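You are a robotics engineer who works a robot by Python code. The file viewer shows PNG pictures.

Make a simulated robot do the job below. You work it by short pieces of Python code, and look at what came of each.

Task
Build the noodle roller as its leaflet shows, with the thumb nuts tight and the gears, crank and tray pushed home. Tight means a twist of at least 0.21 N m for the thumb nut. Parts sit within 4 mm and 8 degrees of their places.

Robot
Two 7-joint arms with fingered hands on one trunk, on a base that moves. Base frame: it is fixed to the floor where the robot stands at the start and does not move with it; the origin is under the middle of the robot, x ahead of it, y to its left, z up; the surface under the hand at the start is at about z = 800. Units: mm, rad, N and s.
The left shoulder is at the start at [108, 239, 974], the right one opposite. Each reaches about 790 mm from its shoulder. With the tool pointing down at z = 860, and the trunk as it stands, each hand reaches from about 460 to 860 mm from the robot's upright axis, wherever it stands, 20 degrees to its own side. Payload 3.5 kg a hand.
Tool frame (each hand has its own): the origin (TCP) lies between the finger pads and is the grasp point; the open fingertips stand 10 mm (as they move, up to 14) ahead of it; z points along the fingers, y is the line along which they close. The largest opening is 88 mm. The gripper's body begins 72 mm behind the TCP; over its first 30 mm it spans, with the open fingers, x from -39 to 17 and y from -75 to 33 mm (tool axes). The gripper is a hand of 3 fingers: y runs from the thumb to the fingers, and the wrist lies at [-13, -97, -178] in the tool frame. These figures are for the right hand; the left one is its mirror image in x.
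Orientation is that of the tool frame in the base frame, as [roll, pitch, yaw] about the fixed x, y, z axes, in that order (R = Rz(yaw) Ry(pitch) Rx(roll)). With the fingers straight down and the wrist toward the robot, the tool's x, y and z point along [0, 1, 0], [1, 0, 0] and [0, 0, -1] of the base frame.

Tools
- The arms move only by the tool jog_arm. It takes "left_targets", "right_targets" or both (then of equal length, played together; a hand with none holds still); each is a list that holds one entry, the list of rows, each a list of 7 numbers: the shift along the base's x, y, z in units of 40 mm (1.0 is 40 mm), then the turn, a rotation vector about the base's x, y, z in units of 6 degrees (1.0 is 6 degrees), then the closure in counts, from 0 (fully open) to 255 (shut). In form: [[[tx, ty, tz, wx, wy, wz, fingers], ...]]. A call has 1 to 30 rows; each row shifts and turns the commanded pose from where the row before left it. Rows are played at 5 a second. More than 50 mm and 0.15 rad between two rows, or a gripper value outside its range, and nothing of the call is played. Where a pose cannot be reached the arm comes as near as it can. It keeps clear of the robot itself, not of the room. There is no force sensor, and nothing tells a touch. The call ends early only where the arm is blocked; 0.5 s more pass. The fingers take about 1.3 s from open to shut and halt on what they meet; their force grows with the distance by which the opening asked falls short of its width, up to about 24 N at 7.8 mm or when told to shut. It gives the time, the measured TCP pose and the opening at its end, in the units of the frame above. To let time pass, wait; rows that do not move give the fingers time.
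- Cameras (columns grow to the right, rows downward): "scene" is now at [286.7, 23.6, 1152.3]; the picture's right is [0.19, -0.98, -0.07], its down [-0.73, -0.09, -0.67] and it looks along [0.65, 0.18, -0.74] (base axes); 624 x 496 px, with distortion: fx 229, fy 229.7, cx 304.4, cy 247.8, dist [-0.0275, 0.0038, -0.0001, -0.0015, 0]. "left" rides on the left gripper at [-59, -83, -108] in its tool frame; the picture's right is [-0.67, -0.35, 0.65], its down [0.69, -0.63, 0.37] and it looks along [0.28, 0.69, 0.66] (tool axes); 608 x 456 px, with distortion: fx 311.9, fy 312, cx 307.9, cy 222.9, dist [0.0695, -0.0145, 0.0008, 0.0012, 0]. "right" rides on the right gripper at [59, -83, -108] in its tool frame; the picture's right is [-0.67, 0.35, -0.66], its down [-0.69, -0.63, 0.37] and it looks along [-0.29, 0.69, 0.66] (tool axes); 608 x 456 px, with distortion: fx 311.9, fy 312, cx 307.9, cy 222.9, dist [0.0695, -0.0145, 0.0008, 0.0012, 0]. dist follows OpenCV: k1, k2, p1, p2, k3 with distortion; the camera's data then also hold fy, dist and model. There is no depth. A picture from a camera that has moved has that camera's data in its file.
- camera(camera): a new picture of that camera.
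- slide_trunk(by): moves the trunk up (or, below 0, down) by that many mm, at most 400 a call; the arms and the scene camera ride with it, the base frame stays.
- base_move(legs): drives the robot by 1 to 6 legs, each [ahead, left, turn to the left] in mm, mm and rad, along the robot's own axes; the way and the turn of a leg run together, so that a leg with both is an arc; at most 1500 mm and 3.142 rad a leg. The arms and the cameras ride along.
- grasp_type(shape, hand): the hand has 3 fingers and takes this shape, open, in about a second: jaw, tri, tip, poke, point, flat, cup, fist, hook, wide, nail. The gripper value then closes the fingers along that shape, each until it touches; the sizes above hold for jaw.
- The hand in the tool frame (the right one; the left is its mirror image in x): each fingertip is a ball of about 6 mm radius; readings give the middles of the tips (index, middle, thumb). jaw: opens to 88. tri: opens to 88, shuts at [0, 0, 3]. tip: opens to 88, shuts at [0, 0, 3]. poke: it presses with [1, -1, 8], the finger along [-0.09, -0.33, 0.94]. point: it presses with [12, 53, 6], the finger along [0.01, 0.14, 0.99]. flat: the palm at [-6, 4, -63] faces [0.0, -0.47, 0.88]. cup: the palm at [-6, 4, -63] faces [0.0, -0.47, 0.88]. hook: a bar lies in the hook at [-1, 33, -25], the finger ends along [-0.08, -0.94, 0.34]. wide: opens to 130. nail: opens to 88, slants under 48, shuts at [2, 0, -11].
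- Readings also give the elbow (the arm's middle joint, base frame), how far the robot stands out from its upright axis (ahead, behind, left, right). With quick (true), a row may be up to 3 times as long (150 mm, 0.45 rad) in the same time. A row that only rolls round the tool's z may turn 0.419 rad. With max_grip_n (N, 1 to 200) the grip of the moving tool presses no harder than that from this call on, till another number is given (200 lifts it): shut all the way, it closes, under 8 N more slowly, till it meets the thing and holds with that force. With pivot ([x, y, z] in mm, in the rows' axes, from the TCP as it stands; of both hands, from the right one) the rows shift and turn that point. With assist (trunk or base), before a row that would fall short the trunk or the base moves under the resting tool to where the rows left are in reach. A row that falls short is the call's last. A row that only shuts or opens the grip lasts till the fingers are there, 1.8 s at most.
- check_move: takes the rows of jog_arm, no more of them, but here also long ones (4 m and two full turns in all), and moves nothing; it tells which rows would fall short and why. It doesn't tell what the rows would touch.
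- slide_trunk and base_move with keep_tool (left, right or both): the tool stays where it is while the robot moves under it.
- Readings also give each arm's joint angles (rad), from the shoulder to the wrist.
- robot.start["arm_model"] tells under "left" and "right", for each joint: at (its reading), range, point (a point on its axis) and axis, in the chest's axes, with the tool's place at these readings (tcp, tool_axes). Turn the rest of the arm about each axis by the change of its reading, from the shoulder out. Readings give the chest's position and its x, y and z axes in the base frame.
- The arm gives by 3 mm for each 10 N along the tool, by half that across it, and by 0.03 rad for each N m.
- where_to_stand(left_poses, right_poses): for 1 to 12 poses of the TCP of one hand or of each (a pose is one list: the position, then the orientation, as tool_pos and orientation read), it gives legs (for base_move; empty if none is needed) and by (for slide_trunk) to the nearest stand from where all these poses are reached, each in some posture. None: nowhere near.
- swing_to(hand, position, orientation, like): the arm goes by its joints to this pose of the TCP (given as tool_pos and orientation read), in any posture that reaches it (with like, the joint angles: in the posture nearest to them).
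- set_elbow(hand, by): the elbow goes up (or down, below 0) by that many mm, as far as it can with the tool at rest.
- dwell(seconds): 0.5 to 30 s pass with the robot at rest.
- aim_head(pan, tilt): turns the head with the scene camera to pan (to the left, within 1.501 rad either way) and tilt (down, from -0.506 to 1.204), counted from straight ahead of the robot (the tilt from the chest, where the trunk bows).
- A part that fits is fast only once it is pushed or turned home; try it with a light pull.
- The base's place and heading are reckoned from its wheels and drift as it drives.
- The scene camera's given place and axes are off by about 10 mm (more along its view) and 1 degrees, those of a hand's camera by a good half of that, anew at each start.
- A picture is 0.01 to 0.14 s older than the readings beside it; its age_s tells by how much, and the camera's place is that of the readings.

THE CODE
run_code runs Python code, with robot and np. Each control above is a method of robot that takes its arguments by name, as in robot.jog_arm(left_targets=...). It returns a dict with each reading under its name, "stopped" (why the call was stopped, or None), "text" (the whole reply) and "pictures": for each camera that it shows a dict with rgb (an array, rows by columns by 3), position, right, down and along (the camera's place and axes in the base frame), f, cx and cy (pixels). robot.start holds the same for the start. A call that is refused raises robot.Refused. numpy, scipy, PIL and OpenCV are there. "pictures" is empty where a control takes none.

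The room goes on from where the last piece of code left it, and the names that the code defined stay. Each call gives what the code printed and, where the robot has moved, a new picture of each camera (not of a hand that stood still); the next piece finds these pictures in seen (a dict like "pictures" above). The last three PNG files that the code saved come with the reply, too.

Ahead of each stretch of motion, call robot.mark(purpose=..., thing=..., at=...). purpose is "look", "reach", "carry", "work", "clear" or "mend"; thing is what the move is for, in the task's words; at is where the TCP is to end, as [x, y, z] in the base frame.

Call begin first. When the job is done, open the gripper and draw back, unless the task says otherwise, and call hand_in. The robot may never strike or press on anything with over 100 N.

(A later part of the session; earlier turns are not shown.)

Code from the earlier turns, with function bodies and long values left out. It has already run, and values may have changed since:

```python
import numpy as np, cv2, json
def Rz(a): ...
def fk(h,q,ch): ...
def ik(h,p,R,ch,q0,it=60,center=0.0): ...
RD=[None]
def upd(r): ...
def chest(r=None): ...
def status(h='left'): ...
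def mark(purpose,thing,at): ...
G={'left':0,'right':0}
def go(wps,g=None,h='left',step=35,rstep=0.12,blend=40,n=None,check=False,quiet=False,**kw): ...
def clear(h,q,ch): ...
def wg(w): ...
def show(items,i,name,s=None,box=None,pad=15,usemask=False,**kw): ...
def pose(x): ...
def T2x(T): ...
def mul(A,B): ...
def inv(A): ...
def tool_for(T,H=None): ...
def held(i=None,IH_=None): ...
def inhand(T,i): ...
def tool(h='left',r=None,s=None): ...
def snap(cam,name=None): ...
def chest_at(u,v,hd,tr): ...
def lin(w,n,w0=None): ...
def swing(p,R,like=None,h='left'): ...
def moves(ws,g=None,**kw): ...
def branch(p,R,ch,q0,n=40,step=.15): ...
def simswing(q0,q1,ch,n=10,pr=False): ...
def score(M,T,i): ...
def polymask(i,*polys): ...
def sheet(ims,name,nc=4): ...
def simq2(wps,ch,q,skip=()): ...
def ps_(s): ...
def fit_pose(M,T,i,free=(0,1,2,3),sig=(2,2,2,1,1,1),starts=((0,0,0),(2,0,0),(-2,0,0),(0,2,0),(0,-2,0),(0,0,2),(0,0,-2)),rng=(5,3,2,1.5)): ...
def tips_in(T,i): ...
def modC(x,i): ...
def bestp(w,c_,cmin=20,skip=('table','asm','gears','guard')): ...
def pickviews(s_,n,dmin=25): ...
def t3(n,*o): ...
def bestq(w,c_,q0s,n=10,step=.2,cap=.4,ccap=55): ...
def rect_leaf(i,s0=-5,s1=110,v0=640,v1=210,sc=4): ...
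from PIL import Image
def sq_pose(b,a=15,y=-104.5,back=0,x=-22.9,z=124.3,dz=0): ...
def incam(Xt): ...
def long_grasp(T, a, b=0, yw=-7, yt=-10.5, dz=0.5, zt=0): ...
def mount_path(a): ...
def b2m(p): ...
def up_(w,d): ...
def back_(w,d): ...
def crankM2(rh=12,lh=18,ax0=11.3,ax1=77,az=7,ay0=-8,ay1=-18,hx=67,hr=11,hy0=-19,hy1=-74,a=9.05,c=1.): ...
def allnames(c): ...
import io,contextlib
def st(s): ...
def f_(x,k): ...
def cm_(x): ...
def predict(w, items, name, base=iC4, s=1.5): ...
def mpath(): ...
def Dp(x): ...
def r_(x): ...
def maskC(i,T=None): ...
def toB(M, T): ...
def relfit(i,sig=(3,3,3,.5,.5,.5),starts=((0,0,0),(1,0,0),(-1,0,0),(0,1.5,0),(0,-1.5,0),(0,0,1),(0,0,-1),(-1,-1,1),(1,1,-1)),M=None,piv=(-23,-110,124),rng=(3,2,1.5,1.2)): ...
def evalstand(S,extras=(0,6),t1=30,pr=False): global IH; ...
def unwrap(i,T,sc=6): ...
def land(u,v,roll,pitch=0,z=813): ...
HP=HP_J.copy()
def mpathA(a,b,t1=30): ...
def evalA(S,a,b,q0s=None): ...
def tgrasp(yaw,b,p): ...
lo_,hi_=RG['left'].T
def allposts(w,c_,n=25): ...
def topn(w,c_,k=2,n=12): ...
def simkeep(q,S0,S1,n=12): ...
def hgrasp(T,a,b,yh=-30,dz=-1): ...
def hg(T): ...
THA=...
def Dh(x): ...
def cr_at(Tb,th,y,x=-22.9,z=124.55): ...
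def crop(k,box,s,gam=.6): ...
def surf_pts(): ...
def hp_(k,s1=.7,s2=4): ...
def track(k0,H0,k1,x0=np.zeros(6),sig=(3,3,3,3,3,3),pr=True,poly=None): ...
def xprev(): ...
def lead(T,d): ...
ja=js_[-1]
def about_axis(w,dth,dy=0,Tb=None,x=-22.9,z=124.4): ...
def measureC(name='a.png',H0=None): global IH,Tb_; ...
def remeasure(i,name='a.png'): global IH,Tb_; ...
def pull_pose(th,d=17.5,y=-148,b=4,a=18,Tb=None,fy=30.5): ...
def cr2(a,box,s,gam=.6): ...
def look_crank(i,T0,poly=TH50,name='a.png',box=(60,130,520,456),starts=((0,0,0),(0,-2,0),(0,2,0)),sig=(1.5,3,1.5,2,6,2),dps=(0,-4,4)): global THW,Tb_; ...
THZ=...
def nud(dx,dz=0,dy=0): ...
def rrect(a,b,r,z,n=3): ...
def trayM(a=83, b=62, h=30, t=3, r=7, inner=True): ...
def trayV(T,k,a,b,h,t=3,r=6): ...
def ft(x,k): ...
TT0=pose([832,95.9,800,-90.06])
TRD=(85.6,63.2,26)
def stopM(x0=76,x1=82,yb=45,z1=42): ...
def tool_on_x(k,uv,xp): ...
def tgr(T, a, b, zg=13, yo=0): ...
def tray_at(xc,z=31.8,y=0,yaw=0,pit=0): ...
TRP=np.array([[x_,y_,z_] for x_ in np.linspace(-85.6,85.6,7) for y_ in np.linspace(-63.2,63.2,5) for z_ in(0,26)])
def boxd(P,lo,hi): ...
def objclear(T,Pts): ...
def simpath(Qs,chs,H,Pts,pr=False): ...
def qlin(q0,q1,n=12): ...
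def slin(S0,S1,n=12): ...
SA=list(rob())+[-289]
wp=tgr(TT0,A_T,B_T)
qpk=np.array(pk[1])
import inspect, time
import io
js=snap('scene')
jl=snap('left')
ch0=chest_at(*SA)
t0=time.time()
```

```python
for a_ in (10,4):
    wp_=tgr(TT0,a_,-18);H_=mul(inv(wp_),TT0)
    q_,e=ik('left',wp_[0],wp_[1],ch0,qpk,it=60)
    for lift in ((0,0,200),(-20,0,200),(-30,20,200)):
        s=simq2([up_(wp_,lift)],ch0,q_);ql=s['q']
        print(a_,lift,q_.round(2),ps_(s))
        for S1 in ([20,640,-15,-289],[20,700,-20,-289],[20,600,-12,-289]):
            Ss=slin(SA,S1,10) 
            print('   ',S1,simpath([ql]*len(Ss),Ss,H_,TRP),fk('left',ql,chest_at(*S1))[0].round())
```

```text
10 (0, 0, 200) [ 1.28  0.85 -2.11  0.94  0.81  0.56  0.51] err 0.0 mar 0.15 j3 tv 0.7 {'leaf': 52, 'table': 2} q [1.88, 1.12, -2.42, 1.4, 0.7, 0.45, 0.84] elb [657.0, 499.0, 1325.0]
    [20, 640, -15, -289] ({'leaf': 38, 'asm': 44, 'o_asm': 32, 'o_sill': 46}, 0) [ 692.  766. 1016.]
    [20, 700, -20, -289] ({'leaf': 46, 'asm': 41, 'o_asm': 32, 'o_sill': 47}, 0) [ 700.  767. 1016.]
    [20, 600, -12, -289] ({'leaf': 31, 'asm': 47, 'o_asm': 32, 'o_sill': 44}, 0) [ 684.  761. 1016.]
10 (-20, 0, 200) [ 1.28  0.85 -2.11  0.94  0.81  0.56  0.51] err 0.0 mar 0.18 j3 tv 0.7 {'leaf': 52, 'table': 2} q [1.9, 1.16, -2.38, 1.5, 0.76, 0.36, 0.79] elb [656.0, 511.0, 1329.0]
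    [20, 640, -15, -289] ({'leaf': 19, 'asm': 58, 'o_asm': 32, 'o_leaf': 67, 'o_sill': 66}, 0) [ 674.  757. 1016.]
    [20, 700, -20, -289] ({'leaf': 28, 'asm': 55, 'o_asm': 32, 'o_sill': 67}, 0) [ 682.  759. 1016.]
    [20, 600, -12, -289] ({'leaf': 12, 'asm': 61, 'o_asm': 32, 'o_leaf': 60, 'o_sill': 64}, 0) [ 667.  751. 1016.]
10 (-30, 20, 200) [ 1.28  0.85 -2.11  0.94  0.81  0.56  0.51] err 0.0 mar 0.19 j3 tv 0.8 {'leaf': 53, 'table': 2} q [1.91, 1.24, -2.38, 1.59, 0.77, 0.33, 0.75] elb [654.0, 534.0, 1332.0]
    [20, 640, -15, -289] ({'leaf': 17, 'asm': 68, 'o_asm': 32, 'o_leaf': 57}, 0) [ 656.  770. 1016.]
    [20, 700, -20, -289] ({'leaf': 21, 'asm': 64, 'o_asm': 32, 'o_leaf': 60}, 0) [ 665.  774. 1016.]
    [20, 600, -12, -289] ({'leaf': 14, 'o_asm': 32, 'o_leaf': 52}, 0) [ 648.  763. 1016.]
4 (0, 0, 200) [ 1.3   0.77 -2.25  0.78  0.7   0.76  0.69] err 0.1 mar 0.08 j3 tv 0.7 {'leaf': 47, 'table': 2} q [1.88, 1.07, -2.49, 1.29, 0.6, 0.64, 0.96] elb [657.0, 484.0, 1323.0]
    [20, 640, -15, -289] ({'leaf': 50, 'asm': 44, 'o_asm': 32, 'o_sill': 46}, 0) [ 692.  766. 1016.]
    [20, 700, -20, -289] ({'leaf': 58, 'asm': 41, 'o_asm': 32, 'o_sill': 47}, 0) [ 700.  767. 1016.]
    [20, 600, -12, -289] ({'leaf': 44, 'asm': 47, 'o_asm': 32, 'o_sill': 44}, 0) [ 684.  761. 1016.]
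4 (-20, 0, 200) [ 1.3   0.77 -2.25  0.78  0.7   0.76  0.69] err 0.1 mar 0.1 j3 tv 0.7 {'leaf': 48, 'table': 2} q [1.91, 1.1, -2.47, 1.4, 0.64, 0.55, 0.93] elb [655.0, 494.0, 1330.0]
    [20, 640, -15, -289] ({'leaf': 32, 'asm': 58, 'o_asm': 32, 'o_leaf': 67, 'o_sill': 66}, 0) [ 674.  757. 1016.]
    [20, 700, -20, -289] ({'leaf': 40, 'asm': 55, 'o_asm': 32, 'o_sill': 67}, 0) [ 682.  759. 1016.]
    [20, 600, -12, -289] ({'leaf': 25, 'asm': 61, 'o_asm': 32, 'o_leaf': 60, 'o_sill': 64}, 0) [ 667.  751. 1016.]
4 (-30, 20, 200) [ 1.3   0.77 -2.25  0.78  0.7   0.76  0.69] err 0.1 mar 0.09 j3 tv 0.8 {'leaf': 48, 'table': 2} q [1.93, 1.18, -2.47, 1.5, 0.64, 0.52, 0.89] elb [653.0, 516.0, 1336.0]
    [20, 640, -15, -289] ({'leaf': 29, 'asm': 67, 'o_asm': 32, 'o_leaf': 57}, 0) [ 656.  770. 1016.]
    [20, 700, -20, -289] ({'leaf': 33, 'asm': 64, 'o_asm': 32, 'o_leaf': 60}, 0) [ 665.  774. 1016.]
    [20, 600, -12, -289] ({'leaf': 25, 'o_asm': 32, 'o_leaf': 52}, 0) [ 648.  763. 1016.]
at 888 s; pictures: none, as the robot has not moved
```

```python
res=[];t0=time.time()
for a_ in (7,):
    wp_=tgr(TT0,a_,-18);H_=mul(inv(wp_),TT0)
    q_,e=ik('left',wp_[0],wp_[1],ch0,qpk,it=60)
    ql=simq2([up_(wp_,(0,0,205))],ch0,q_)['q']
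    for S1 in ([20,640,-15,-289],[20,700,-20,-289],[0,720,-18,-289],[20,760,-25,-289]):
        c1=chest_at(*S1)
        for (xc,y,z) in ((-175,10,130),(-175,10,190),(-190,40,150),(-190,40,210)):
            wt=tool_for(tray_at(xc,z,y),H_)
            B=branch(*wt,c1,[1.1,1.0,-1.0,2.1,1.0,-1.9,2.0],n=7,step=.25)
            for b in B:
                if b[2]<.12: continue
                cl,tl=simpath(qlin(ql,b[0],10),[c1]*11,H_,TRP)
                m=min(list(cl.values())+[70])
                res.append((m,tl,S1,(xc,y,z),b[0],cl,round(b[2],2)))
print(time.time()-t0,len(res))
res.sort(key=lambda r:-(min(r[0],35)-r[1]*.3))
for r in res[:25]: print(r[0],r[1],r[2],r[3],r[4].round(2),r[5],r[6])
```

```text
3.1363608837127686 224
0 8 [0, 720, -18, -289] (-175, 10, 190) [ 0.81  0.81 -0.73  2.05  0.91 -2.13  1.92] {'leaf': 16, 'o_asm': 0, 'o_leaf': 7} 0.47
0 8 [0, 720, -18, -289] (-190, 40, 150) [ 0.59  0.79 -0.63  2.1   0.71 -2.02  1.78] {'leaf': 9, 'o_asm': 0, 'o_leaf': 3, 'o_tab': 49} 0.41
0 9 [0, 720, -18, -289] (-175, 10, 130) [ 0.73  0.78 -0.81  1.97  0.7  -1.95  1.88] {'leaf': 26, 'o_asm': 0, 'o_leaf': 29, 'o_tab': 48} 0.54
0 10 [20, 640, -15, -289] (-175, 10, 130) [ 0.61  0.97 -0.77  2.11  0.68 -1.81  1.82] {'leaf': 23, 'table': 67, 'asm': 61, 'o_asm': 0, 'o_leaf': 36, 'o_tab': 35} 0.4
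0 10 [0, 720, -18, -289] (-175, 10, 130) [ 0.83  0.86 -0.96  1.98  0.77 -1.93  2.01] {'leaf': 51, 'o_asm': 0, 'o_leaf': 44, 'o_tab': 46} 0.54
0 10 [0, 720, -18, -289] (-175, 10, 190) [ 0.92  0.9  -0.88  2.05  0.97 -2.08  2.03] {'leaf': 41, 'o_asm': 0, 'o_leaf': 24} 0.46
0 10 [0, 720, -18, -289] (-190, 40, 150) [ 0.69  0.89 -0.76  2.1   0.78 -2.    1.91] {'leaf': 40, 'o_asm': 0, 'o_leaf': 22, 'o_tab': 44} 0.41
0 10 [0, 720, -18, -289] (-190, 40, 210) [ 0.78  0.92 -0.68  2.17  1.01 -2.17  1.95] {'leaf': 30, 'o_asm': 0, 'o_leaf': 9} 0.34
0 11 [20, 640, -15, -289] (-175, 10, 190) [ 0.7   1.02 -0.68  2.19  0.9  -1.96  1.85] {'leaf': 11, 'asm': 60, 'o_asm': 0, 'o_leaf': 15, 'o_tab': 68} 0.32
0 11 [20, 640, -15, -289] (-190, 40, 150) [ 0.46  1.   -0.57  2.22  0.72 -1.83  1.72] {'leaf': 11, 'rib': 65, 'asm': 64, 'o_asm': 0, 'o_leaf': 16, 'o_tab': 40} 0.29
0 11 [20, 700, -20, -289] (-175, 10, 130) [ 0.64  0.89 -0.79  2.11  0.74 -2.    1.96] {'leaf': 22, 'table': 62, 'asm': 56, 'o_asm': 0, 'o_leaf': 33, 'o_tab': 27} 0.41
0 11 [0, 720, -18, -289] (-175, 10, 130) [ 0.96  0.93 -1.12  1.98  0.83 -1.9   2.12] {'o_asm': 0, 'o_leaf': 58, 'o_tab': 47} 0.53
0 11 [0, 720, -18, -289] (-175, 10, 130) [ 0.96  0.93 -1.12  1.98  0.83 -1.9   2.12] {'o_asm': 0, 'o_leaf': 58, 'o_tab': 47} 0.53
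0 11 [0, 720, -18, -289] (-175, 10, 190) [ 1.04  0.98 -1.04  2.06  1.02 -2.02  2.12] {'leaf': 61, 'o_asm': 0, 'o_leaf': 40} 0.46
0 11 [0, 720, -18, -289] (-175, 10, 190) [ 1.17  1.03 -1.21  2.06  1.05 -1.95  2.21] {'o_asm': 0, 'o_leaf': 53} 0.45
0 11 [0, 720, -18, -289] (-175, 10, 190) [ 1.04  0.98 -1.04  2.06  1.02 -2.02  2.12] {'leaf': 61, 'o_asm': 0, 'o_leaf': 40} 0.46
0 12 [20, 640, -15, -289] (-175, 10, 130) [ 0.73  1.06 -0.92  2.12  0.72 -1.78  1.94] {'leaf': 45, 'asm': 62, 'o_asm': 0, 'o_leaf': 45, 'o_tab': 34} 0.39
0 12 [20, 640, -15, -289] (-175, 10, 190) [ 0.95  1.18 -1.01  2.2   0.95 -1.85  2.04] {'leaf': 53, 'asm': 61, 'o_asm': 0, 'o_leaf': 36} 0.31
0 12 [20, 640, -15, -289] (-175, 10, 190) [ 0.95  1.18 -1.01  2.2   0.95 -1.85  2.04] {'leaf': 53, 'asm': 61, 'o_asm': 0, 'o_leaf': 36} 0.31
0 12 [20, 640, -15, -289] (-175, 10, 190) [ 0.81  1.11 -0.84  2.2   0.93 -1.91  1.95] {'leaf': 35, 'asm': 61, 'o_asm': 0, 'o_leaf': 24, 'o_tab': 69} 0.31
0 12 [20, 640, -15, -289] (-190, 40, 150) [ 0.57  1.1  -0.71  2.22  0.75 -1.79  1.84] {'leaf': 38, 'asm': 64, 'o_asm': 0, 'o_leaf': 27, 'o_tab': 37} 0.29
0 12 [20, 640, -15, -289] (-190, 40, 210) [ 0.56  1.04 -0.47  2.29  0.96 -2.    1.75] {'leaf': 0, 'rib': 66, 'asm': 61, 'o_asm': 0, 'o_leaf': 0} 0.23
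0 12 [20, 700, -20, -289] (-175, 10, 190) [ 0.73  0.92 -0.7   2.19  0.97 -2.18  2.01] {'leaf': 10, 'asm': 54, 'o_asm': 0, 'o_leaf': 11, 'o_tab': 58} 0.33
0 12 [20, 700, -20, -289] (-190, 40, 150) [ 0.5   0.9  -0.6   2.23  0.75 -2.05  1.86] {'leaf': 8, 'table': 65, 'rib': 65, 'asm': 59, 'o_asm': 0, 'o_leaf': 10, 'o_tab': 29} 0.28
0 12 [0, 720, -18, -289] (-175, 10, 130) [ 1.09  0.97 -1.28  1.98  0.87 -1.86  2.22] {'o_asm': 0, 'o_tab': 49} 0.53
at 888 s; pictures: none, as the robot has not moved
```

```python
c1=chest_at(0,720,-18,-289)
print(ql.round(2))
simpath(qlin(ql,[1.04,.98,-1.04,2.06,1.02,-2.02,2.12],10),[c1]*11,H_,TRP,pr=True)
# Cartesian alternative with min-norm IK
w1=fk('left',ql,c1)[:2]
for (xc,y,z) in ((-175,10,200),(-175,40,200)):
    wt=tool_for(tray_at(xc,z,y),H_)
    s=simq2([wt],c1,ql);print(ps_(s))
    for q in s['Q'][::2]: print('    ',q.round(2))
```

```text
[ 1.9   1.09 -2.47  1.35  0.64  0.55  0.92]
    [ 678.  810. 1021.] [-66.  -0.   0.] {'o_asm': 37}
    [667. 787. 988.] [-60.   3.  -2.] {'o_asm': 0}
    [654. 766. 962.] [-54.   5.  -3.] {'o_asm': 0}
    [639. 749. 943.] [-48.   7.  -4.] {'o_asm': 0}
    [623. 736. 932.] [-42.   9.  -4.] {'o_asm': 0}
    [608. 728. 929.] [-35.  10.  -4.] {'o_asm': 0, 'o_leaf': 58}
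    [595. 724. 932.] [-28.  10.  -3.] {'leaf': 64, 'o_asm': 0, 'o_leaf': 48}
    [584. 726. 942.] [-22.   9.  -2.] {'leaf': 61, 'o_asm': 0, 'o_leaf': 41}
    [577. 734. 958.] [-15.   7.  -1.] {'leaf': 66, 'o_asm': 1, 'o_leaf': 40}
    [571. 748. 980.] [-8.  4. -0.] {'o_asm': 12, 'o_leaf': 48}
    [ 568.  768. 1006.] [-2.  0.  0.] {'o_asm': 30, 'o_leaf': 67}
err 0.1 mar 0.11 j3 tv 2.5 {} q [1.42, 1.08, -1.49, 2.07, 1.11, -1.84, 2.31] elb [403.0, 1038.0, 1236.0]
     [ 1.91  1.11 -2.45  1.39  0.68  0.49  0.91]
     [ 1.89  1.2  -2.33  1.54  0.84  0.22  0.88]
     [ 1.68  1.31 -1.96  1.68  0.96 -0.13  0.85]
     [ 1.48  1.35 -1.66  1.79  0.84 -0.44  1.09]
     [ 1.41  1.34 -1.56  1.88  0.76 -0.67  1.34]
     [ 1.39  1.32 -1.52  1.95  0.76 -0.9   1.54]
     [ 1.39  1.28 -1.5   2.01  0.79 -1.12  1.72]
     [ 1.39  1.23 -1.49  2.05  0.86 -1.35  1.9 ]
     [ 1.4   1.17 -1.49  2.07  0.95 -1.57  2.08]
     [ 1.42  1.1  -1.49  2.07  1.07 -1.79  2.26]
err 0.1 mar 0.11 j3 tv 2.4 {} q [1.4, 1.18, -1.49, 2.12, 1.06, -1.77, 2.27] elb [390.0, 1065.0, 1240.0]
     [ 1.91  1.11 -2.45  1.39  0.68  0.49  0.91]
     [ 1.89  1.2  -2.34  1.54  0.83  0.23  0.88]
     [ 1.7   1.32 -2.    1.67  0.96 -0.11  0.84]
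     [ 1.48  1.37 -1.67  1.79  0.84 -0.41  1.07]
     [ 1.4   1.38 -1.56  1.88  0.76 -0.64  1.31]
     [ 1.37  1.36 -1.52  1.96  0.74 -0.85  1.52]
     [ 1.37  1.34 -1.5   2.02  0.77 -1.07  1.7 ]
     [ 1.37  1.3  -1.49  2.07  0.83 -1.29  1.87]
     [ 1.38  1.25 -1.49  2.1   0.92 -1.51  2.04]
     [ 1.39  1.2  -1.49  2.12  1.03 -1.72  2.22]
at 888 s; pictures: none, as the robot has not moved
```

```python
res=[];t0=time.time()
a_=7;wp_=tgr(TT0,a_,-18);H_=mul(inv(wp_),TT0)
q_,e=ik('left',wp_[0],wp_[1],ch0,qpk,it=60)
for lz in (205,225):
  ql=simq2([up_(wp_,(0,0,lz))],ch0,q_)['q']
  for S1 in ([20,700,-20,-289],[0,720,-18,-289],[10,680,-15,-289]):
    c1=chest_at(*S1);w1=fk('left',ql,c1)[:2];T1=mul(w1,H_)
    dcl=simpath([ql]*11,slin(SA,S1,10),H_,TRP)
    for (u,v,z,yaw) in ((630,800,1040,-35),(620,800,1060,-30),(610,810,1050,-25),(640,820,1050,-35),(600,800,1060,-20)):
        wt=(np.array([u,v,z],float),Rz(np.radians(yaw+90))@wp_[1])
        for b in branch(*wt,c1,[1.4,1.34,-1.56,1.9,.76,-.8,1.4],n=4,step=.25):
            if b[2]<.2 or b[0][5]>-.55: continue
            cl,tl=simpath(qlin(ql,b[0],8),[c1]*9,H_,TRP)
            res.append((min(list(cl.values())+[70]),tl,lz,S1,(u,v,z,yaw),b[0],cl,round(b[2],2),dcl))
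print(time.time()-t0,len(res))
res.sort(key=lambda r:-(min(r[0],30)-r[1]*.5))
for r in res[:25]: print(r[0],r[1],r[2],r[3],r[4],r[5].round(2),r[6],r[7],r[8])
```

```text
3.7602553367614746 224
32 3 225 [0, 720, -18, -289] (640, 820, 1050, -35) [ 1.49  1.43 -1.59  1.87  0.9  -0.64  1.22] {'o_asm': 32} 0.64 ({'leaf': 57, 'asm': 63, 'o_asm': 57, 'o_sill': 47}, 0)
34 3 225 [0, 720, -18, -289] (640, 820, 1050, -35) [ 1.62  1.42 -1.76  1.87  0.84 -0.59  1.31] {'o_asm': 34} 0.64 ({'leaf': 57, 'asm': 63, 'o_asm': 57, 'o_sill': 47}, 0)
32 3 225 [0, 720, -18, -289] (640, 820, 1050, -35) [ 1.49  1.43 -1.59  1.87  0.9  -0.64  1.22] {'o_asm': 32} 0.64 ({'leaf': 57, 'asm': 63, 'o_asm': 57, 'o_sill': 47}, 0)
31 3 225 [10, 680, -15, -289] (620, 800, 1060, -30) [ 1.77  1.42 -1.9   1.99  0.78 -0.69  1.52] {'o_asm': 31} 0.53 ({'leaf': 60, 'asm': 62, 'o_asm': 57, 'o_sill': 47}, 0)
30 4 225 [0, 720, -18, -289] (620, 800, 1060, -30) [ 1.9   1.35 -2.06  1.97  0.74 -0.72  1.7 ] {'o_asm': 30} 0.51 ({'leaf': 57, 'asm': 63, 'o_asm': 57, 'o_sill': 47}, 0)
32 4 225 [10, 680, -15, -289] (620, 800, 1060, -30) [ 1.89  1.39 -2.06  1.98  0.71 -0.65  1.62] {'o_asm': 32} 0.5 ({'leaf': 60, 'asm': 62, 'o_asm': 57, 'o_sill': 47}, 0)
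35 4 225 [10, 680, -15, -289] (640, 820, 1050, -35) [ 1.5   1.46 -1.62  1.87  0.93 -0.55  1.12] {'o_asm': 35} 0.64 ({'leaf': 60, 'asm': 62, 'o_asm': 57, 'o_sill': 47}, 0)
35 4 225 [10, 680, -15, -289] (640, 820, 1050, -35) [ 1.5   1.46 -1.62  1.87  0.93 -0.55  1.12] {'o_asm': 35} 0.64 ({'leaf': 60, 'asm': 62, 'o_asm': 57, 'o_sill': 47}, 0)
31 4 225 [10, 680, -15, -289] (640, 820, 1050, -35) [ 1.36  1.45 -1.44  1.87  0.99 -0.61  1.04] {'o_asm': 31} 0.64 ({'leaf': 60, 'asm': 62, 'o_asm': 57, 'o_sill': 47}, 0)
29 4 225 [0, 720, -18, -289] (620, 800, 1060, -30) [ 1.77  1.38 -1.89  1.97  0.8  -0.77  1.6 ] {'o_asm': 29} 0.54 ({'leaf': 57, 'asm': 63, 'o_asm': 57, 'o_sill': 47}, 0)
29 4 225 [0, 720, -18, -289] (640, 820, 1050, -35) [ 1.35  1.42 -1.41  1.87  0.96 -0.7   1.14] {'o_asm': 29} 0.64 ({'leaf': 57, 'asm': 63, 'o_asm': 57, 'o_sill': 47}, 0)
29 4 225 [10, 680, -15, -289] (620, 800, 1060, -30) [ 1.63  1.43 -1.72  1.99  0.84 -0.74  1.44] {'o_asm': 29} 0.53 ({'leaf': 60, 'asm': 62, 'o_asm': 57, 'o_sill': 47}, 0)
28 5 225 [10, 680, -15, -289] (640, 820, 1050, -35) [ 1.23  1.44 -1.26  1.87  1.04 -0.67  0.97] {'o_asm': 28} 0.64 ({'leaf': 60, 'asm': 62, 'o_asm': 57, 'o_sill': 47}, 0)
27 4 225 [20, 700, -20, -289] (640, 820, 1050, -35) [ 1.72  1.55 -1.92  1.99  0.72 -0.56  1.42] {'o_asm': 27} 0.52 ({'leaf': 62, 'asm': 62, 'o_asm': 57, 'o_sill': 47}, 0)
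27 4 225 [0, 720, -18, -289] (620, 800, 1060, -30) [ 1.63  1.39 -1.71  1.97  0.86 -0.83  1.52] {'o_asm': 27} 0.54 ({'leaf': 57, 'asm': 63, 'o_asm': 57, 'o_sill': 47}, 0)
27 4 225 [10, 680, -15, -289] (620, 800, 1060, -30) [ 1.49  1.44 -1.55  1.99  0.89 -0.79  1.36] {'o_asm': 27} 0.52 ({'leaf': 60, 'asm': 62, 'o_asm': 57, 'o_sill': 47}, 0)
27 4 225 [10, 680, -15, -289] (620, 800, 1060, -30) [ 1.49  1.44 -1.55  1.99  0.89 -0.79  1.36] {'o_asm': 27} 0.52 ({'leaf': 60, 'asm': 62, 'o_asm': 57, 'o_sill': 47}, 0)
26 4 225 [20, 700, -20, -289] (640, 820, 1050, -35) [ 1.58  1.57 -1.75  2.    0.79 -0.6   1.34] {'o_asm': 26} 0.52 ({'leaf': 62, 'asm': 62, 'o_asm': 57, 'o_sill': 47}, 0)
25 5 225 [0, 720, -18, -289] (640, 820, 1050, -35) [ 1.21  1.4  -1.23  1.87  1.   -0.76  1.07] {'o_asm': 25} 0.64 ({'leaf': 57, 'asm': 63, 'o_asm': 57, 'o_sill': 47}, 0)
24 3 225 [10, 680, -15, -289] (630, 800, 1040, -35) [ 1.59  1.41 -1.75  1.91  0.78 -0.58  1.34] {'o_asm': 24} 0.6 ({'leaf': 60, 'asm': 62, 'o_asm': 57, 'o_sill': 47}, 0)
24 4 225 [0, 720, -18, -289] (620, 800, 1060, -30) [ 1.49  1.4  -1.53  1.98  0.9  -0.88  1.44] {'o_asm': 24} 0.54 ({'leaf': 57, 'asm': 63, 'o_asm': 57, 'o_sill': 47}, 0)
24 4 225 [0, 720, -18, -289] (620, 800, 1060, -30) [ 1.49  1.4  -1.53  1.98  0.9  -0.88  1.44] {'o_asm': 24} 0.54 ({'leaf': 57, 'asm': 63, 'o_asm': 57, 'o_sill': 47}, 0)
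23 3 205 [10, 680, -15, -289] (640, 820, 1050, -35) [ 1.5   1.46 -1.62  1.87  0.93 -0.55  1.12] {'o_asm': 23} 0.64 ({'leaf': 51, 'asm': 45, 'o_asm': 37, 'o_sill': 47}, 0)
23 3 205 [10, 680, -15, -289] (640, 820, 1050, -35) [ 1.5   1.46 -1.62  1.87  0.93 -0.55  1.12] {'o_asm': 23} 0.64 ({'leaf': 51, 'asm': 45, 'o_asm': 37, 'o_sill': 47}, 0)
24 5 225 [20, 700, -20, -289] (620, 800, 1060, -30) [ 1.89  1.5  -2.06  2.1   0.71 -0.76  1.69] {'o_asm': 24} 0.42 ({'leaf': 62, 'asm': 62, 'o_asm': 57, 'o_sill': 47}, 0)
at 888 s; pictures: none, as the robot has not moved
```

```python
A_T,B_T=7,-18
wp=tgr(TT0,A_T,B_T,zg=14.5);HT=mul(inv(wp),TT0)
qpk,e=ik('left',wp[0],wp[1],ch0,qpk,it=60);print(qpk.round(2),clear('left',qpk,ch0))
w0=tool();qn=np.array(RD[0]['left_joint angles']);print(w0[0],chest(),ch0)
w1=up_(w0,(5,-2,4));w2=up_(back_(w1,50),(0,-35,10))
s=simq2([w1,w2],ch0,qn);print(ps_(s),w2[0])
wpre=up_(wp,(0,12,75))
Bs=branch(*wpre,ch0,qpk,n=5,step=.15)
for b in Bs:
    s2=simq2([wp,up_(wp,(0,0,225))],ch0,b[0])
    print(b[0].round(2),round(b[2],2),{k:v for k,v in simswing(s['q'],b[0],ch0).items() if v<70},'|',ps_(s2),'minq6',round(min(q[5] for q in s2['Q']),2))
```

```text
[ 1.3   0.82 -2.19  0.87  0.76  0.65  0.61] {'leaf': 46, 'wall': 107, 'sill': 94, 'table': -3, 'guard': 941, 'rib': 123, 'asm': 238, 'gears': 453}
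[798.12 611.56 862.86] (array([ 169.71,  379.35, 1213.1 ]), array([[ 0.74,  0.67,  0.06],
       [-0.67,  0.74, -0.05],
       [-0.08, -0.  ,  1.  ]])) (array([ 171.67,  376.45, 1213.5 ]), array([[ 0.74,  0.67,  0.06],
       [-0.67,  0.74, -0.05],
       [-0.08,  0.  ,  1.  ]]))
err 0.0 mar 0.54 j4 tv 0.3 {'leaf': 55, 'table': 51, 'asm': 42} q [1.2, 1.79, -1.75, 1.98, 1.15, -1.24, 1.8] elb [603.0, 696.0, 1284.0] [806.3  557.2  923.64]
[ 1.5   1.01 -2.24  1.17  0.75  0.56  0.64] 0.33 {'table': 46} | err 0.1 mar 0.05 j3 tv 0.9 {'table': 16} q [1.97, 1.1, -2.51, 1.36, 0.61, 0.57, 0.96] elb [650.0, 492.0, 1343.0] minq6 0.53
[ 1.46  1.03 -2.16  1.17  0.66  0.53  0.71] 0.41 {'table': 52} | err 0.0 mar 0.12 j3 tv 0.9 {'leaf': 58, 'table': 16} q [1.94, 1.13, -2.45, 1.36, 0.53, 0.54, 1.03] elb [652.0, 499.0, 1338.0] minq6 0.5
[ 1.43  1.05 -2.08  1.17  0.56  0.5   0.78] 0.49 {'wall': 66, 'table': 58} | err 0.0 mar 0.18 j3 tv 0.9 {'leaf': 55, 'table': 16} q [1.91, 1.15, -2.39, 1.37, 0.44, 0.52, 1.1] elb [654.0, 506.0, 1333.0] minq6 0.47
[ 1.39  1.06 -2.01  1.17  0.46  0.47  0.85] 0.56 {'wall': 61, 'table': 63} | err 0.0 mar 0.24 j3 tv 0.9 {'leaf': 51, 'table': 16} q [1.88, 1.17, -2.32, 1.37, 0.34, 0.5, 1.17] elb [656.0, 512.0, 1328.0] minq6 0.45
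[ 1.36  1.07 -1.94  1.18  0.36  0.46  0.92] 0.63 {'wall': 56, 'sill': 68, 'table': 67} | err 0.0 mar 0.31 j3 tv 0.9 {'leaf': 47, 'table': 16} q [1.85, 1.19, -2.26, 1.37, 0.25, 0.48, 1.25] elb [658.0, 518.0, 1322.0] minq6 0.43
[ 1.5   1.01 -2.24  1.17  0.75  0.56  0.64] 0.33 {'table': 46} | err 0.1 mar 0.05 j3 tv 0.9 {'table': 16} q [1.97, 1.1, -2.51, 1.36, 0.61, 0.57, 0.96] elb [650.0, 492.0, 1343.0] minq6 0.53
[ 1.53  0.98 -2.32  1.17  0.84  0.6   0.58] 0.25 {'table': 39} | err 0.1 mar 0.02 j3 tv 0.9 {'table': 16} q [1.98, 1.08, -2.55, 1.36, 0.66, 0.58, 0.93] elb [649.0, 489.0, 1346.0] minq6 0.57
[ 1.57  0.95 -2.41  1.17  0.93  0.64  0.53] 0.16 {'table': 31} | err 0.1 mar 0.02 j3 tv 0.9 {'table': 16} q [1.98, 1.08, -2.55, 1.36, 0.66, 0.58, 0.93] elb [649.0, 489.0, 1346.0] minq6 0.58
[ 1.6   0.92 -2.5   1.16  1.01  0.69  0.48] 0.07 {'table': 23} | err 0.1 mar 0.02 j3 tv 0.9 {'table': 16} q [1.98, 1.08, -2.55, 1.36, 0.66, 0.58, 0.93] elb [649.0, 489.0, 1346.0] minq6 0.58
[ 1.62  0.9  -2.55  1.16  1.06  0.72  0.45] 0.02 {'table': 18} | err 0.1 mar 0.02 j3 tv 0.9 {'table': 16} q [1.98, 1.08, -2.55, 1.36, 0.66, 0.58, 0.93] elb [649.0, 489.0, 1346.0] minq6 0.58
at 888 s; pictures: none, as the robot has not moved
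```

```python
qpre=Bs[2][0]
simswing(s['q'],qpre,ch0,pr=True)
print(G['left'],wg(24))
```

```text
[806. 557. 924.] [-2. 20.  4.] [ 603.  696. 1284.] {'leaf': 81, 'wall': 113, 'sill': 100, 'table': 108, 'guard': 941, 'rib': 120, 'asm': 95, 'gears': 311}
   [822. 522. 907.] [-9. 16.  5.] [ 617.  681. 1275.] {'leaf': 86, 'wall': 97, 'sill': 90, 'table': 91, 'guard': 941, 'rib': 123, 'asm': 128, 'gears': 341}
   [835. 486. 894.] [-17.  12.   5.] [ 629.  664. 1266.] {'leaf': 92, 'wall': 84, 'sill': 85, 'table': 79, 'guard': 941, 'rib': 131, 'asm': 154, 'gears': 375}
   [847. 448. 884.] [-24.   9.   3.] [ 640.  647. 1258.] {'leaf': 96, 'wall': 74, 'sill': 83, 'table': 69, 'guard': 941, 'rib': 132, 'asm': 166, 'gears': 392}
   [855. 410. 877.] [-33.   6.   1.] [ 649.  628. 1250.] {'leaf': 100, 'wall': 68, 'sill': 83, 'table': 64, 'guard': 941, 'rib': 138, 'asm': 171, 'gears': 399}
   [860. 372. 873.] [-41.   4.  -1.] [ 657.  608. 1243.] {'leaf': 104, 'wall': 66, 'sill': 83, 'table': 60, 'guard': 941, 'rib': 137, 'asm': 178, 'gears': 407}
   [862. 334. 872.] [-50.   3.  -5.] [ 663.  587. 1237.] {'leaf': 107, 'wall': 69, 'sill': 83, 'table': 58, 'guard': 941, 'rib': 141, 'asm': 188, 'gears': 417}
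   [859. 296. 874.] [-59.   3.  -8.] [ 668.  566. 1231.] {'leaf': 106, 'wall': 77, 'sill': 84, 'table': 58, 'guard': 941, 'rib': 147, 'asm': 199, 'gears': 429}
   [854. 260. 878.] [-69.   3. -11.] [ 671.  544. 1226.] {'leaf': 102, 'wall': 87, 'sill': 83, 'table': 60, 'guard': 941, 'rib': 150, 'asm': 213, 'gears': 441}
   [844. 225. 884.] [-78.   5. -15.] [ 673.  522. 1222.] {'leaf': 99, 'wall': 99, 'sill': 80, 'table': 65, 'guard': 941, 'rib': 151, 'asm': 228, 'gears': 451}
   [831. 193. 892.] [-88.   7. -18.] [ 672.  499. 1219.] {'leaf': 96, 'wall': 107, 'sill': 74, 'table': 72, 'guard': 941, 'rib': 156, 'asm': 244, 'gears': 463}
121.70454545454545 185.45454545454547
at 888 s; pictures: none, as the robot has not moved
```

```python
wpre=up_(wp,(0,12,85));qpre,e=ik('left',wpre[0],wpre[1],ch0,qpre,it=40)
mark('clear','crank',w2[0])
ws=lin(w1,1)+lin(w2,3,w1)
r=moves(ws,[G['left']]*3+[wg(34)]);status()
q_=np.array(RD[0]['left_joint angles']);cl=simswing(q_,qpre,chest());print(cl)
assert min(cl['table'],cl['wall'],cl['leaf'],cl['sill'])>50
mark('reach','tray',wp[0])
swing(wpre[0],wpre[1],qpre)
i=snap('left');js2=snap('scene');iT0=i
Image.fromarray(crop(js2,(60,250,260,370),6,.7)).save('a.png')
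```

```text
left tcp [806.94 557.87 922.3 ] ang [-2.14 20.34  4.33] w 33.3 q [1.178, 1.799, -1.73, 1.983, 1.147, -1.248, 1.81] elb [ 604.  701. 1284.] rob [174.85 373.58 -41.97] tr [-289.0, 165.0] t 889.6  
{'leaf': 79, 'wall': 69, 'sill': 76, 'table': 62, 'guard': 941, 'rib': 118, 'asm': 92, 'gears': 308}
left tcp [830.55 192.06 902.2 ] ang [-87.62   6.59 -18.14] w 33.9 q [1.431, 1.091, -2.028, 1.222, 0.48, 0.45, 0.853] elb [ 674.  509. 1226.] rob [174.85 373.58 -41.97] tr [-289.0, 165.0] t 891.7
at 892 s; pictures: scene, left, a.png
```

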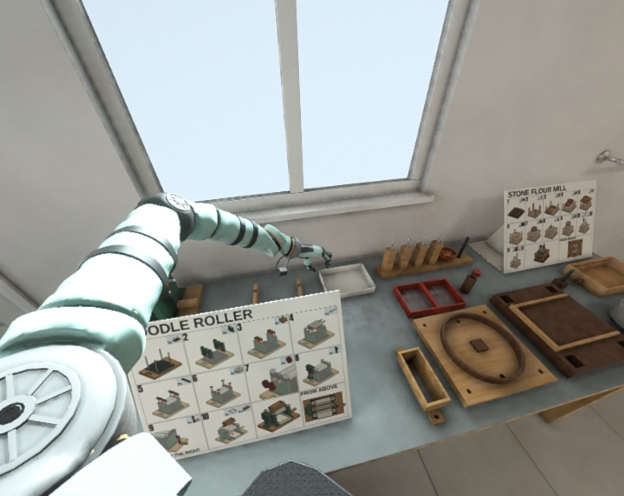

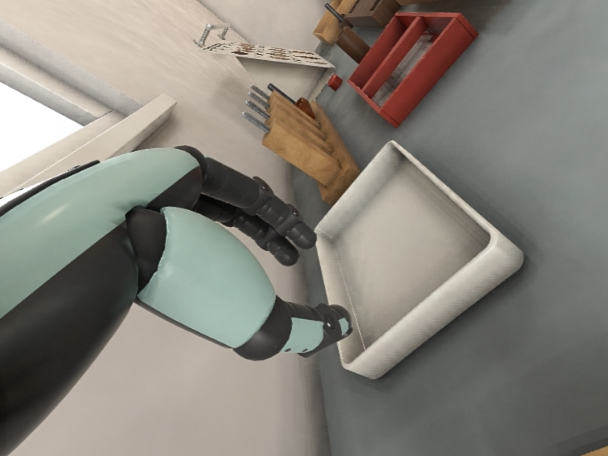

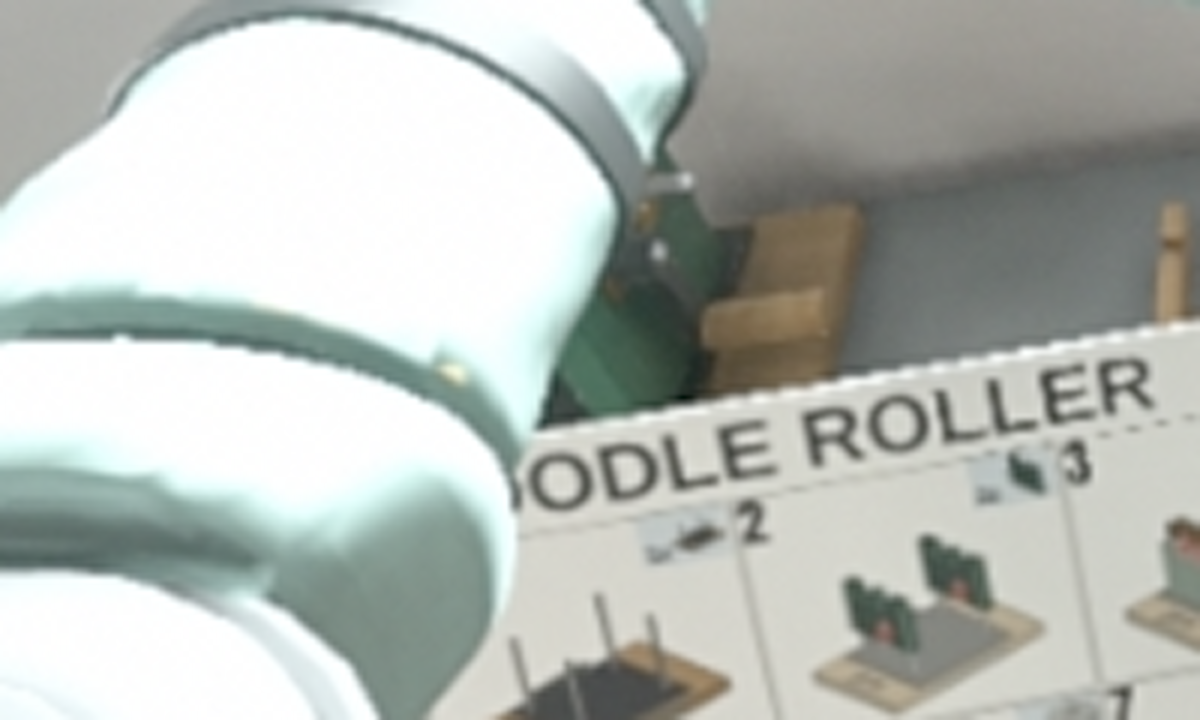

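```python
TH34=[(0,205),(75,172),(150,145),(200,142),(215,155),(270,176),(305,210),(320,240),(312,254),(302,262),(288,270),(262,252),(272,285),(282,298),(335,300),(352,315),(354,338),(305,362),(280,355),(250,364),(190,340),(135,305),(60,395),(0,456)]
polymask(i,TH34)
M=trayV(TT0,i,*TRD,2.6,8)
T1=fit_pose(M,TT0,i,free=(0,1,2,3,4,5),sig=(5,5,2,2,.7,.7),starts=((0,0,0),(3,0,0),(-3,0,0),(0,3,0),(0,-3,0)))
print(T2x(T1).round(2),T2x(TT0).round(2))
show([(M,T1)],i,'b.png',s=4)
box=(150,265,215,325)
sheet([crop(k,box,9,.6) for k in (ja,js,js2)],'a.png',3)
```

```text
fit [ 1.63 -1.84  0.86 -0.01 -0.16  0.01] [9.33, 9.32, 9.32, 6.89, 6.87]
[830.16  94.27 800.86 -90.07  -0.16   0.01] [832.    95.9  800.   -90.06   0.     0.  ]
Traceback (most recent call last):
  File "code515", line 8, in <module>
    sheet([crop(k,box,9,.6) for k in (ja,js,js2)],'a.png',3)
    ~~~~~^^^^^^^^^^^^^^^^^^^^^^^^^^^^^^^^^^^^^^^^^^^^^^^^^^^
  File "code369", line 3, in sheet
    _sheet(ims,name,nc);im=Image.open(name)
    ~~~~~~^^^^^^^^^^^^^
  File "code61", line 6, in sheet
    w=max(a.width for a in ims);h=max(a.height for a in ims);nr=-(-len(ims)//nc);o=Image.new('RGB',(w*min(nc,len(ims)),h*nr))
  File "code61", line 6, in <genexpr>
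    w=max(a.width for a in ims);h=max(a.height for a in ims);nr=-(-len(ims)//nc);o=Image.new('RGB',(w*min(nc,len(ims)),h*nr))
          ^^^^^^^
AttributeError: 'numpy.ndarray' object has no attribute 'width'
at 892 s; pictures: b.png
```

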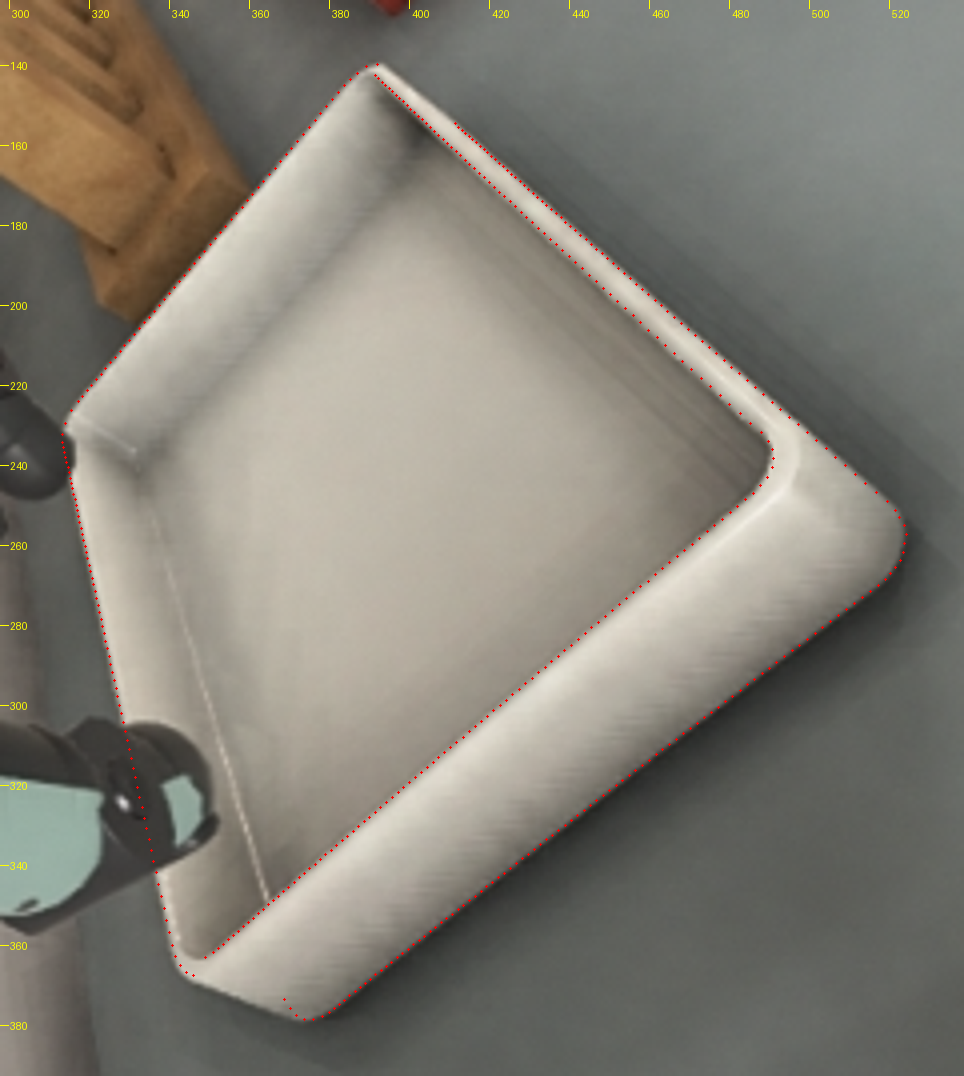

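```python
PI=lambda k,box,s,g=.6:Image.fromarray(crop(k,box,s,g))
box=(150,265,215,325)
sheet([PI(k,box,9) for k in (ja,js,js2)],'a.png',3)
TT1=T1
wp=tgr(TT1,A_T,B_T,zg=14.5);HT=mul(inv(wp),TT1)
print(wp[0],tool()[0])
q_=np.array(RD[0]['left_joint angles'])
s=simq2([up_(wp,(0,0,40)),wp],chest(),q_);print(ps_(s))
```

```text
[828.91 179.41 817.84] [830.46 192.17 902.59]
err 0.0 mar 0.55 j3 tv 0.3 {'leaf': 36, 'table': -3} q [1.22, 0.86, -1.95, 0.87, 0.48, 0.57, 0.76] elb [658.0, 472.0, 1145.0]
at 892 s; pictures: a.png
```

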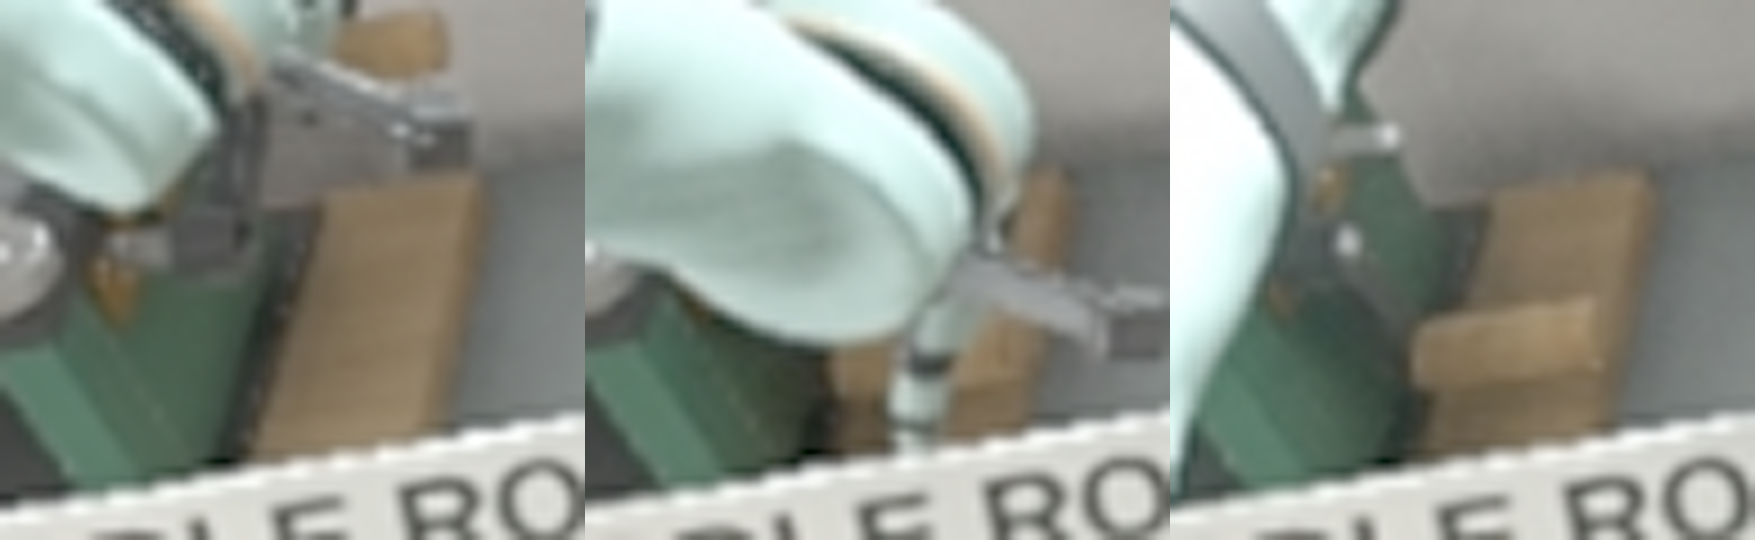

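```python
mark('reach','tray',wp[0])
go([up_(wp,(0,0,35)),wp],g=wg(20),step=25)
i=snap('left')
THA2=THA
polymask(i,THA)
M=trayV(TT1,i,*TRD,2.6,8)
T2=fit_pose(M,TT1,i,free=(0,1,2,3,4,5),sig=(3,3,2,1,.7,.7),starts=((0,0,0),(2,0,0),(-2,0,0),(0,2,0),(0,-2,0)))
print(T2x(T2).round(2));tips_in(T2,i)
show([(M,T2)],i,'b.png',s=2.5)
```

```text
left tcp [829.42 179.22 817.2 ] ang [-88.25   6.59 -18.02] w 19.7 q [1.227, 0.869, -1.97, 0.901, 0.51, 0.567, 0.737] elb [ 664.  470. 1149.] rob [174.85 373.58 -41.97] tr [-289.0, 165.0] t 893.1  
fit [-1.24 -1.12  0.94 -0.1   0.05 -0.1 ] [7.72, 7.72, 7.72, 7.72, 7.72]
[829.05  95.52 801.79 -90.17  -0.11  -0.1 ]
tips in part [[-67.7, -6.1, 16.3], [-67.4, 8.1, 19.5], [-97.7, -1.3, 9.0]] tcp [-83.   -1.3  15.8]
at 893 s; pictures: scene, left, b.png
```

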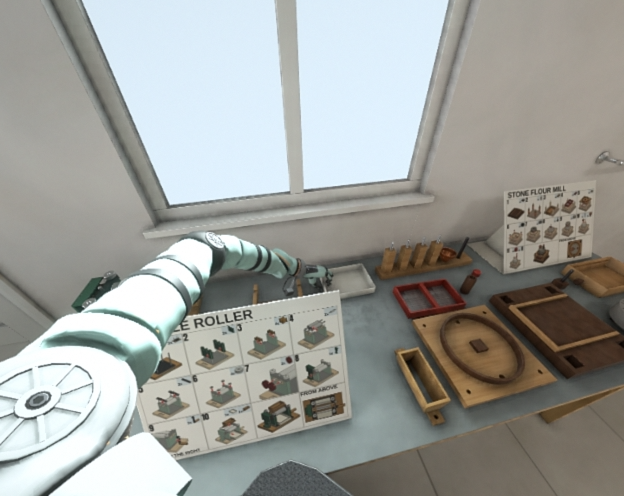

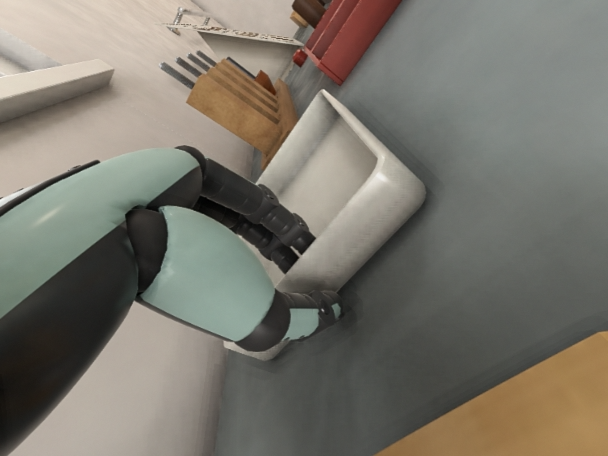

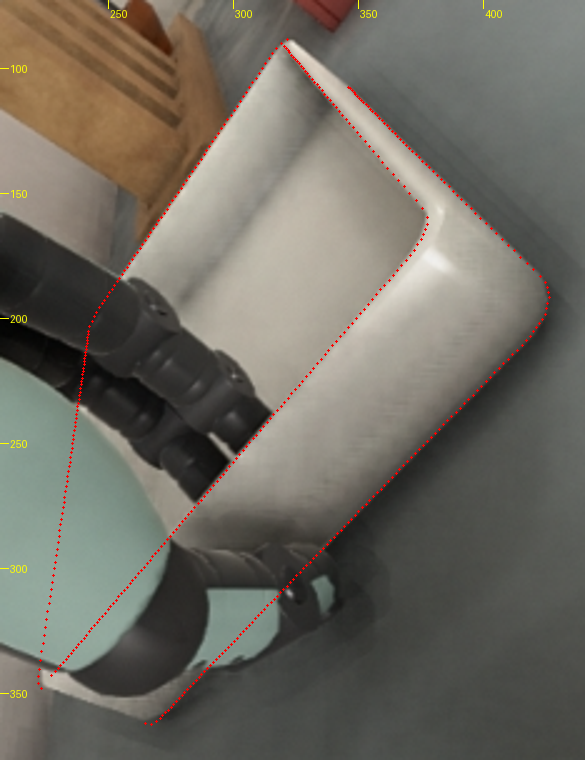

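```python
r=upd(robot.jog_arm(left_targets=[[[0,0,0,0,0,0,255]]*2],max_grip_n=24));G['left']=255;status()
i=snap('left');polymask(i,THZ)
M=trayV(T2,i,*TRD,2.6,8)
T3=fit_pose(M,T2,i,free=(0,1,2,3,4,5),sig=(3,3,2,2,3,3),starts=((0,0,0),(2,0,0),(-2,0,0),(0,2,0),(0,-2,0)))
print(T2x(T3).round(2));tips_in(T3,i)
show([(M,T3)],i,'b.png',s=2.5)
```

```text
left tcp [829.74 179.26 817.1 ] ang [-88.19   6.7  -18.02] w 0.2 q [1.227, 0.869, -1.97, 0.901, 0.51, 0.567, 0.737] elb [ 664.  470. 1149.] rob [174.85 373.58 -41.97] tr [-289.0, 165.0] t 894.8  
fit [-0.79  0.39  0.44  0.3   0.15  0.12] [7.72, 7.72, 7.72, 7.72, 7.72]
[829.44  96.3  802.23 -89.87   0.04   0.02]
tips in part [[-78.5, -5.2, 12.8], [-77.7, 6.0, 13.6], [-86.7, -1.8, 12.4]] tcp [-82.3  -0.8  15.1]
at 895 s; pictures: scene, left, b.png
```

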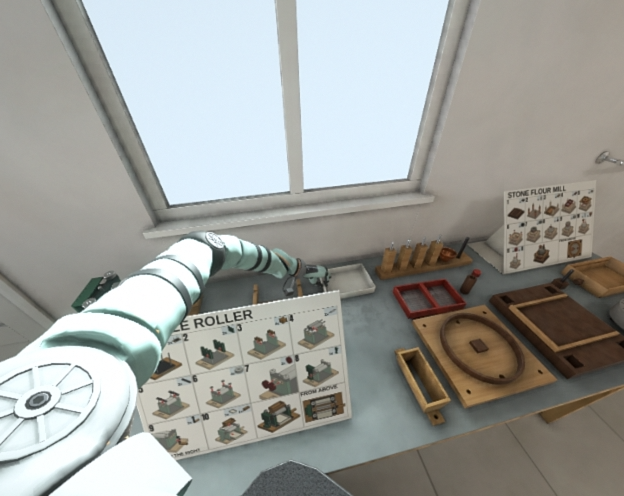

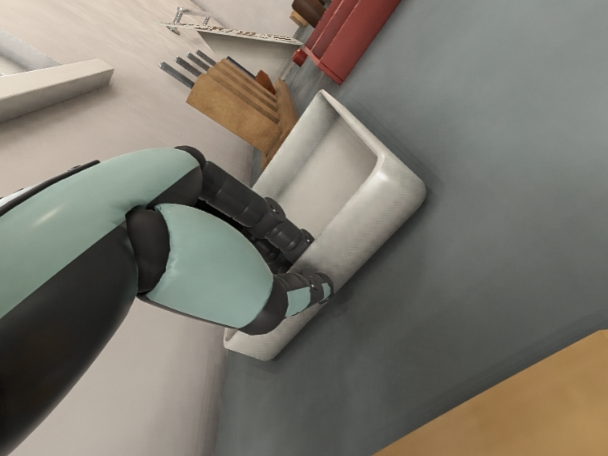

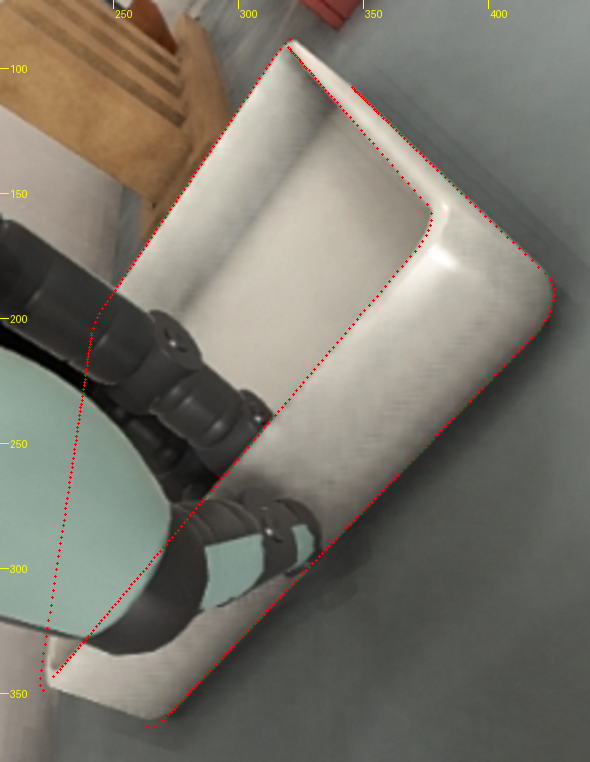

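```python
IH=inhand(T3,i);iTg=i
mark('carry','tray',tool_for(tray_at(-9.6))[0])
go([up_(tool(),(0,0,25))],step=10)
i=snap('left');polymask(i,THZ)
def look_tray(i,T0,name='b.png',ps=(0,5,10,15,20),poly=None,s=2.5):
    polymask(i,poly or THZ);best=None;Pv=pose([-83,0,13,0,0,0])
    for p_ in ps:
        Ta=mul(T0,mul(mul(Pv,pose([0,0,0,0,p_,0])),inv(Pv)));M=trayV(Ta,i,*TRD,2.6,8)
        with contextlib.redirect_stdout(io.StringIO()): Ta=fit_pose(M,Ta,i,free=(0,1,2,3,4,5),sig=(4,4,8,4,8,4),starts=((0,0,0),),rng=(8,5,3,2,1.5))
        sc=score(M,Ta,i)
        if best is None or sc>best[0]: best=(sc,Ta,M)
    print('tray',T2x(best[1]).round(2),round(best[0],2));tips_in(best[1],i)
    if name: show([(best[2],best[1])],i,name,s=s)
    return best[1]
import contextlib
T4=look_tray(i,held(i))
```

```text
left tcp [829.45 180.34 841.7 ] ang [-88.08   6.53 -18.08] w 0.1 q [1.281, 0.932, -1.976, 1.002, 0.51, 0.524, 0.764] elb [ 667.  483. 1170.] rob [174.85 373.58 -41.97] tr [-289.0, 165.0] t 896.0  
tray [826.85 101.04 814.96 -92.55   8.53   0.04] 8.47
tips in part [[-76.9, -4.3, 13.3], [-76.7, 6.1, 15.1], [-85.1, -1.4, 11.6]] tcp [-81.2  -0.2  14.9]
at 896 s; pictures: scene, left, b.png
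```

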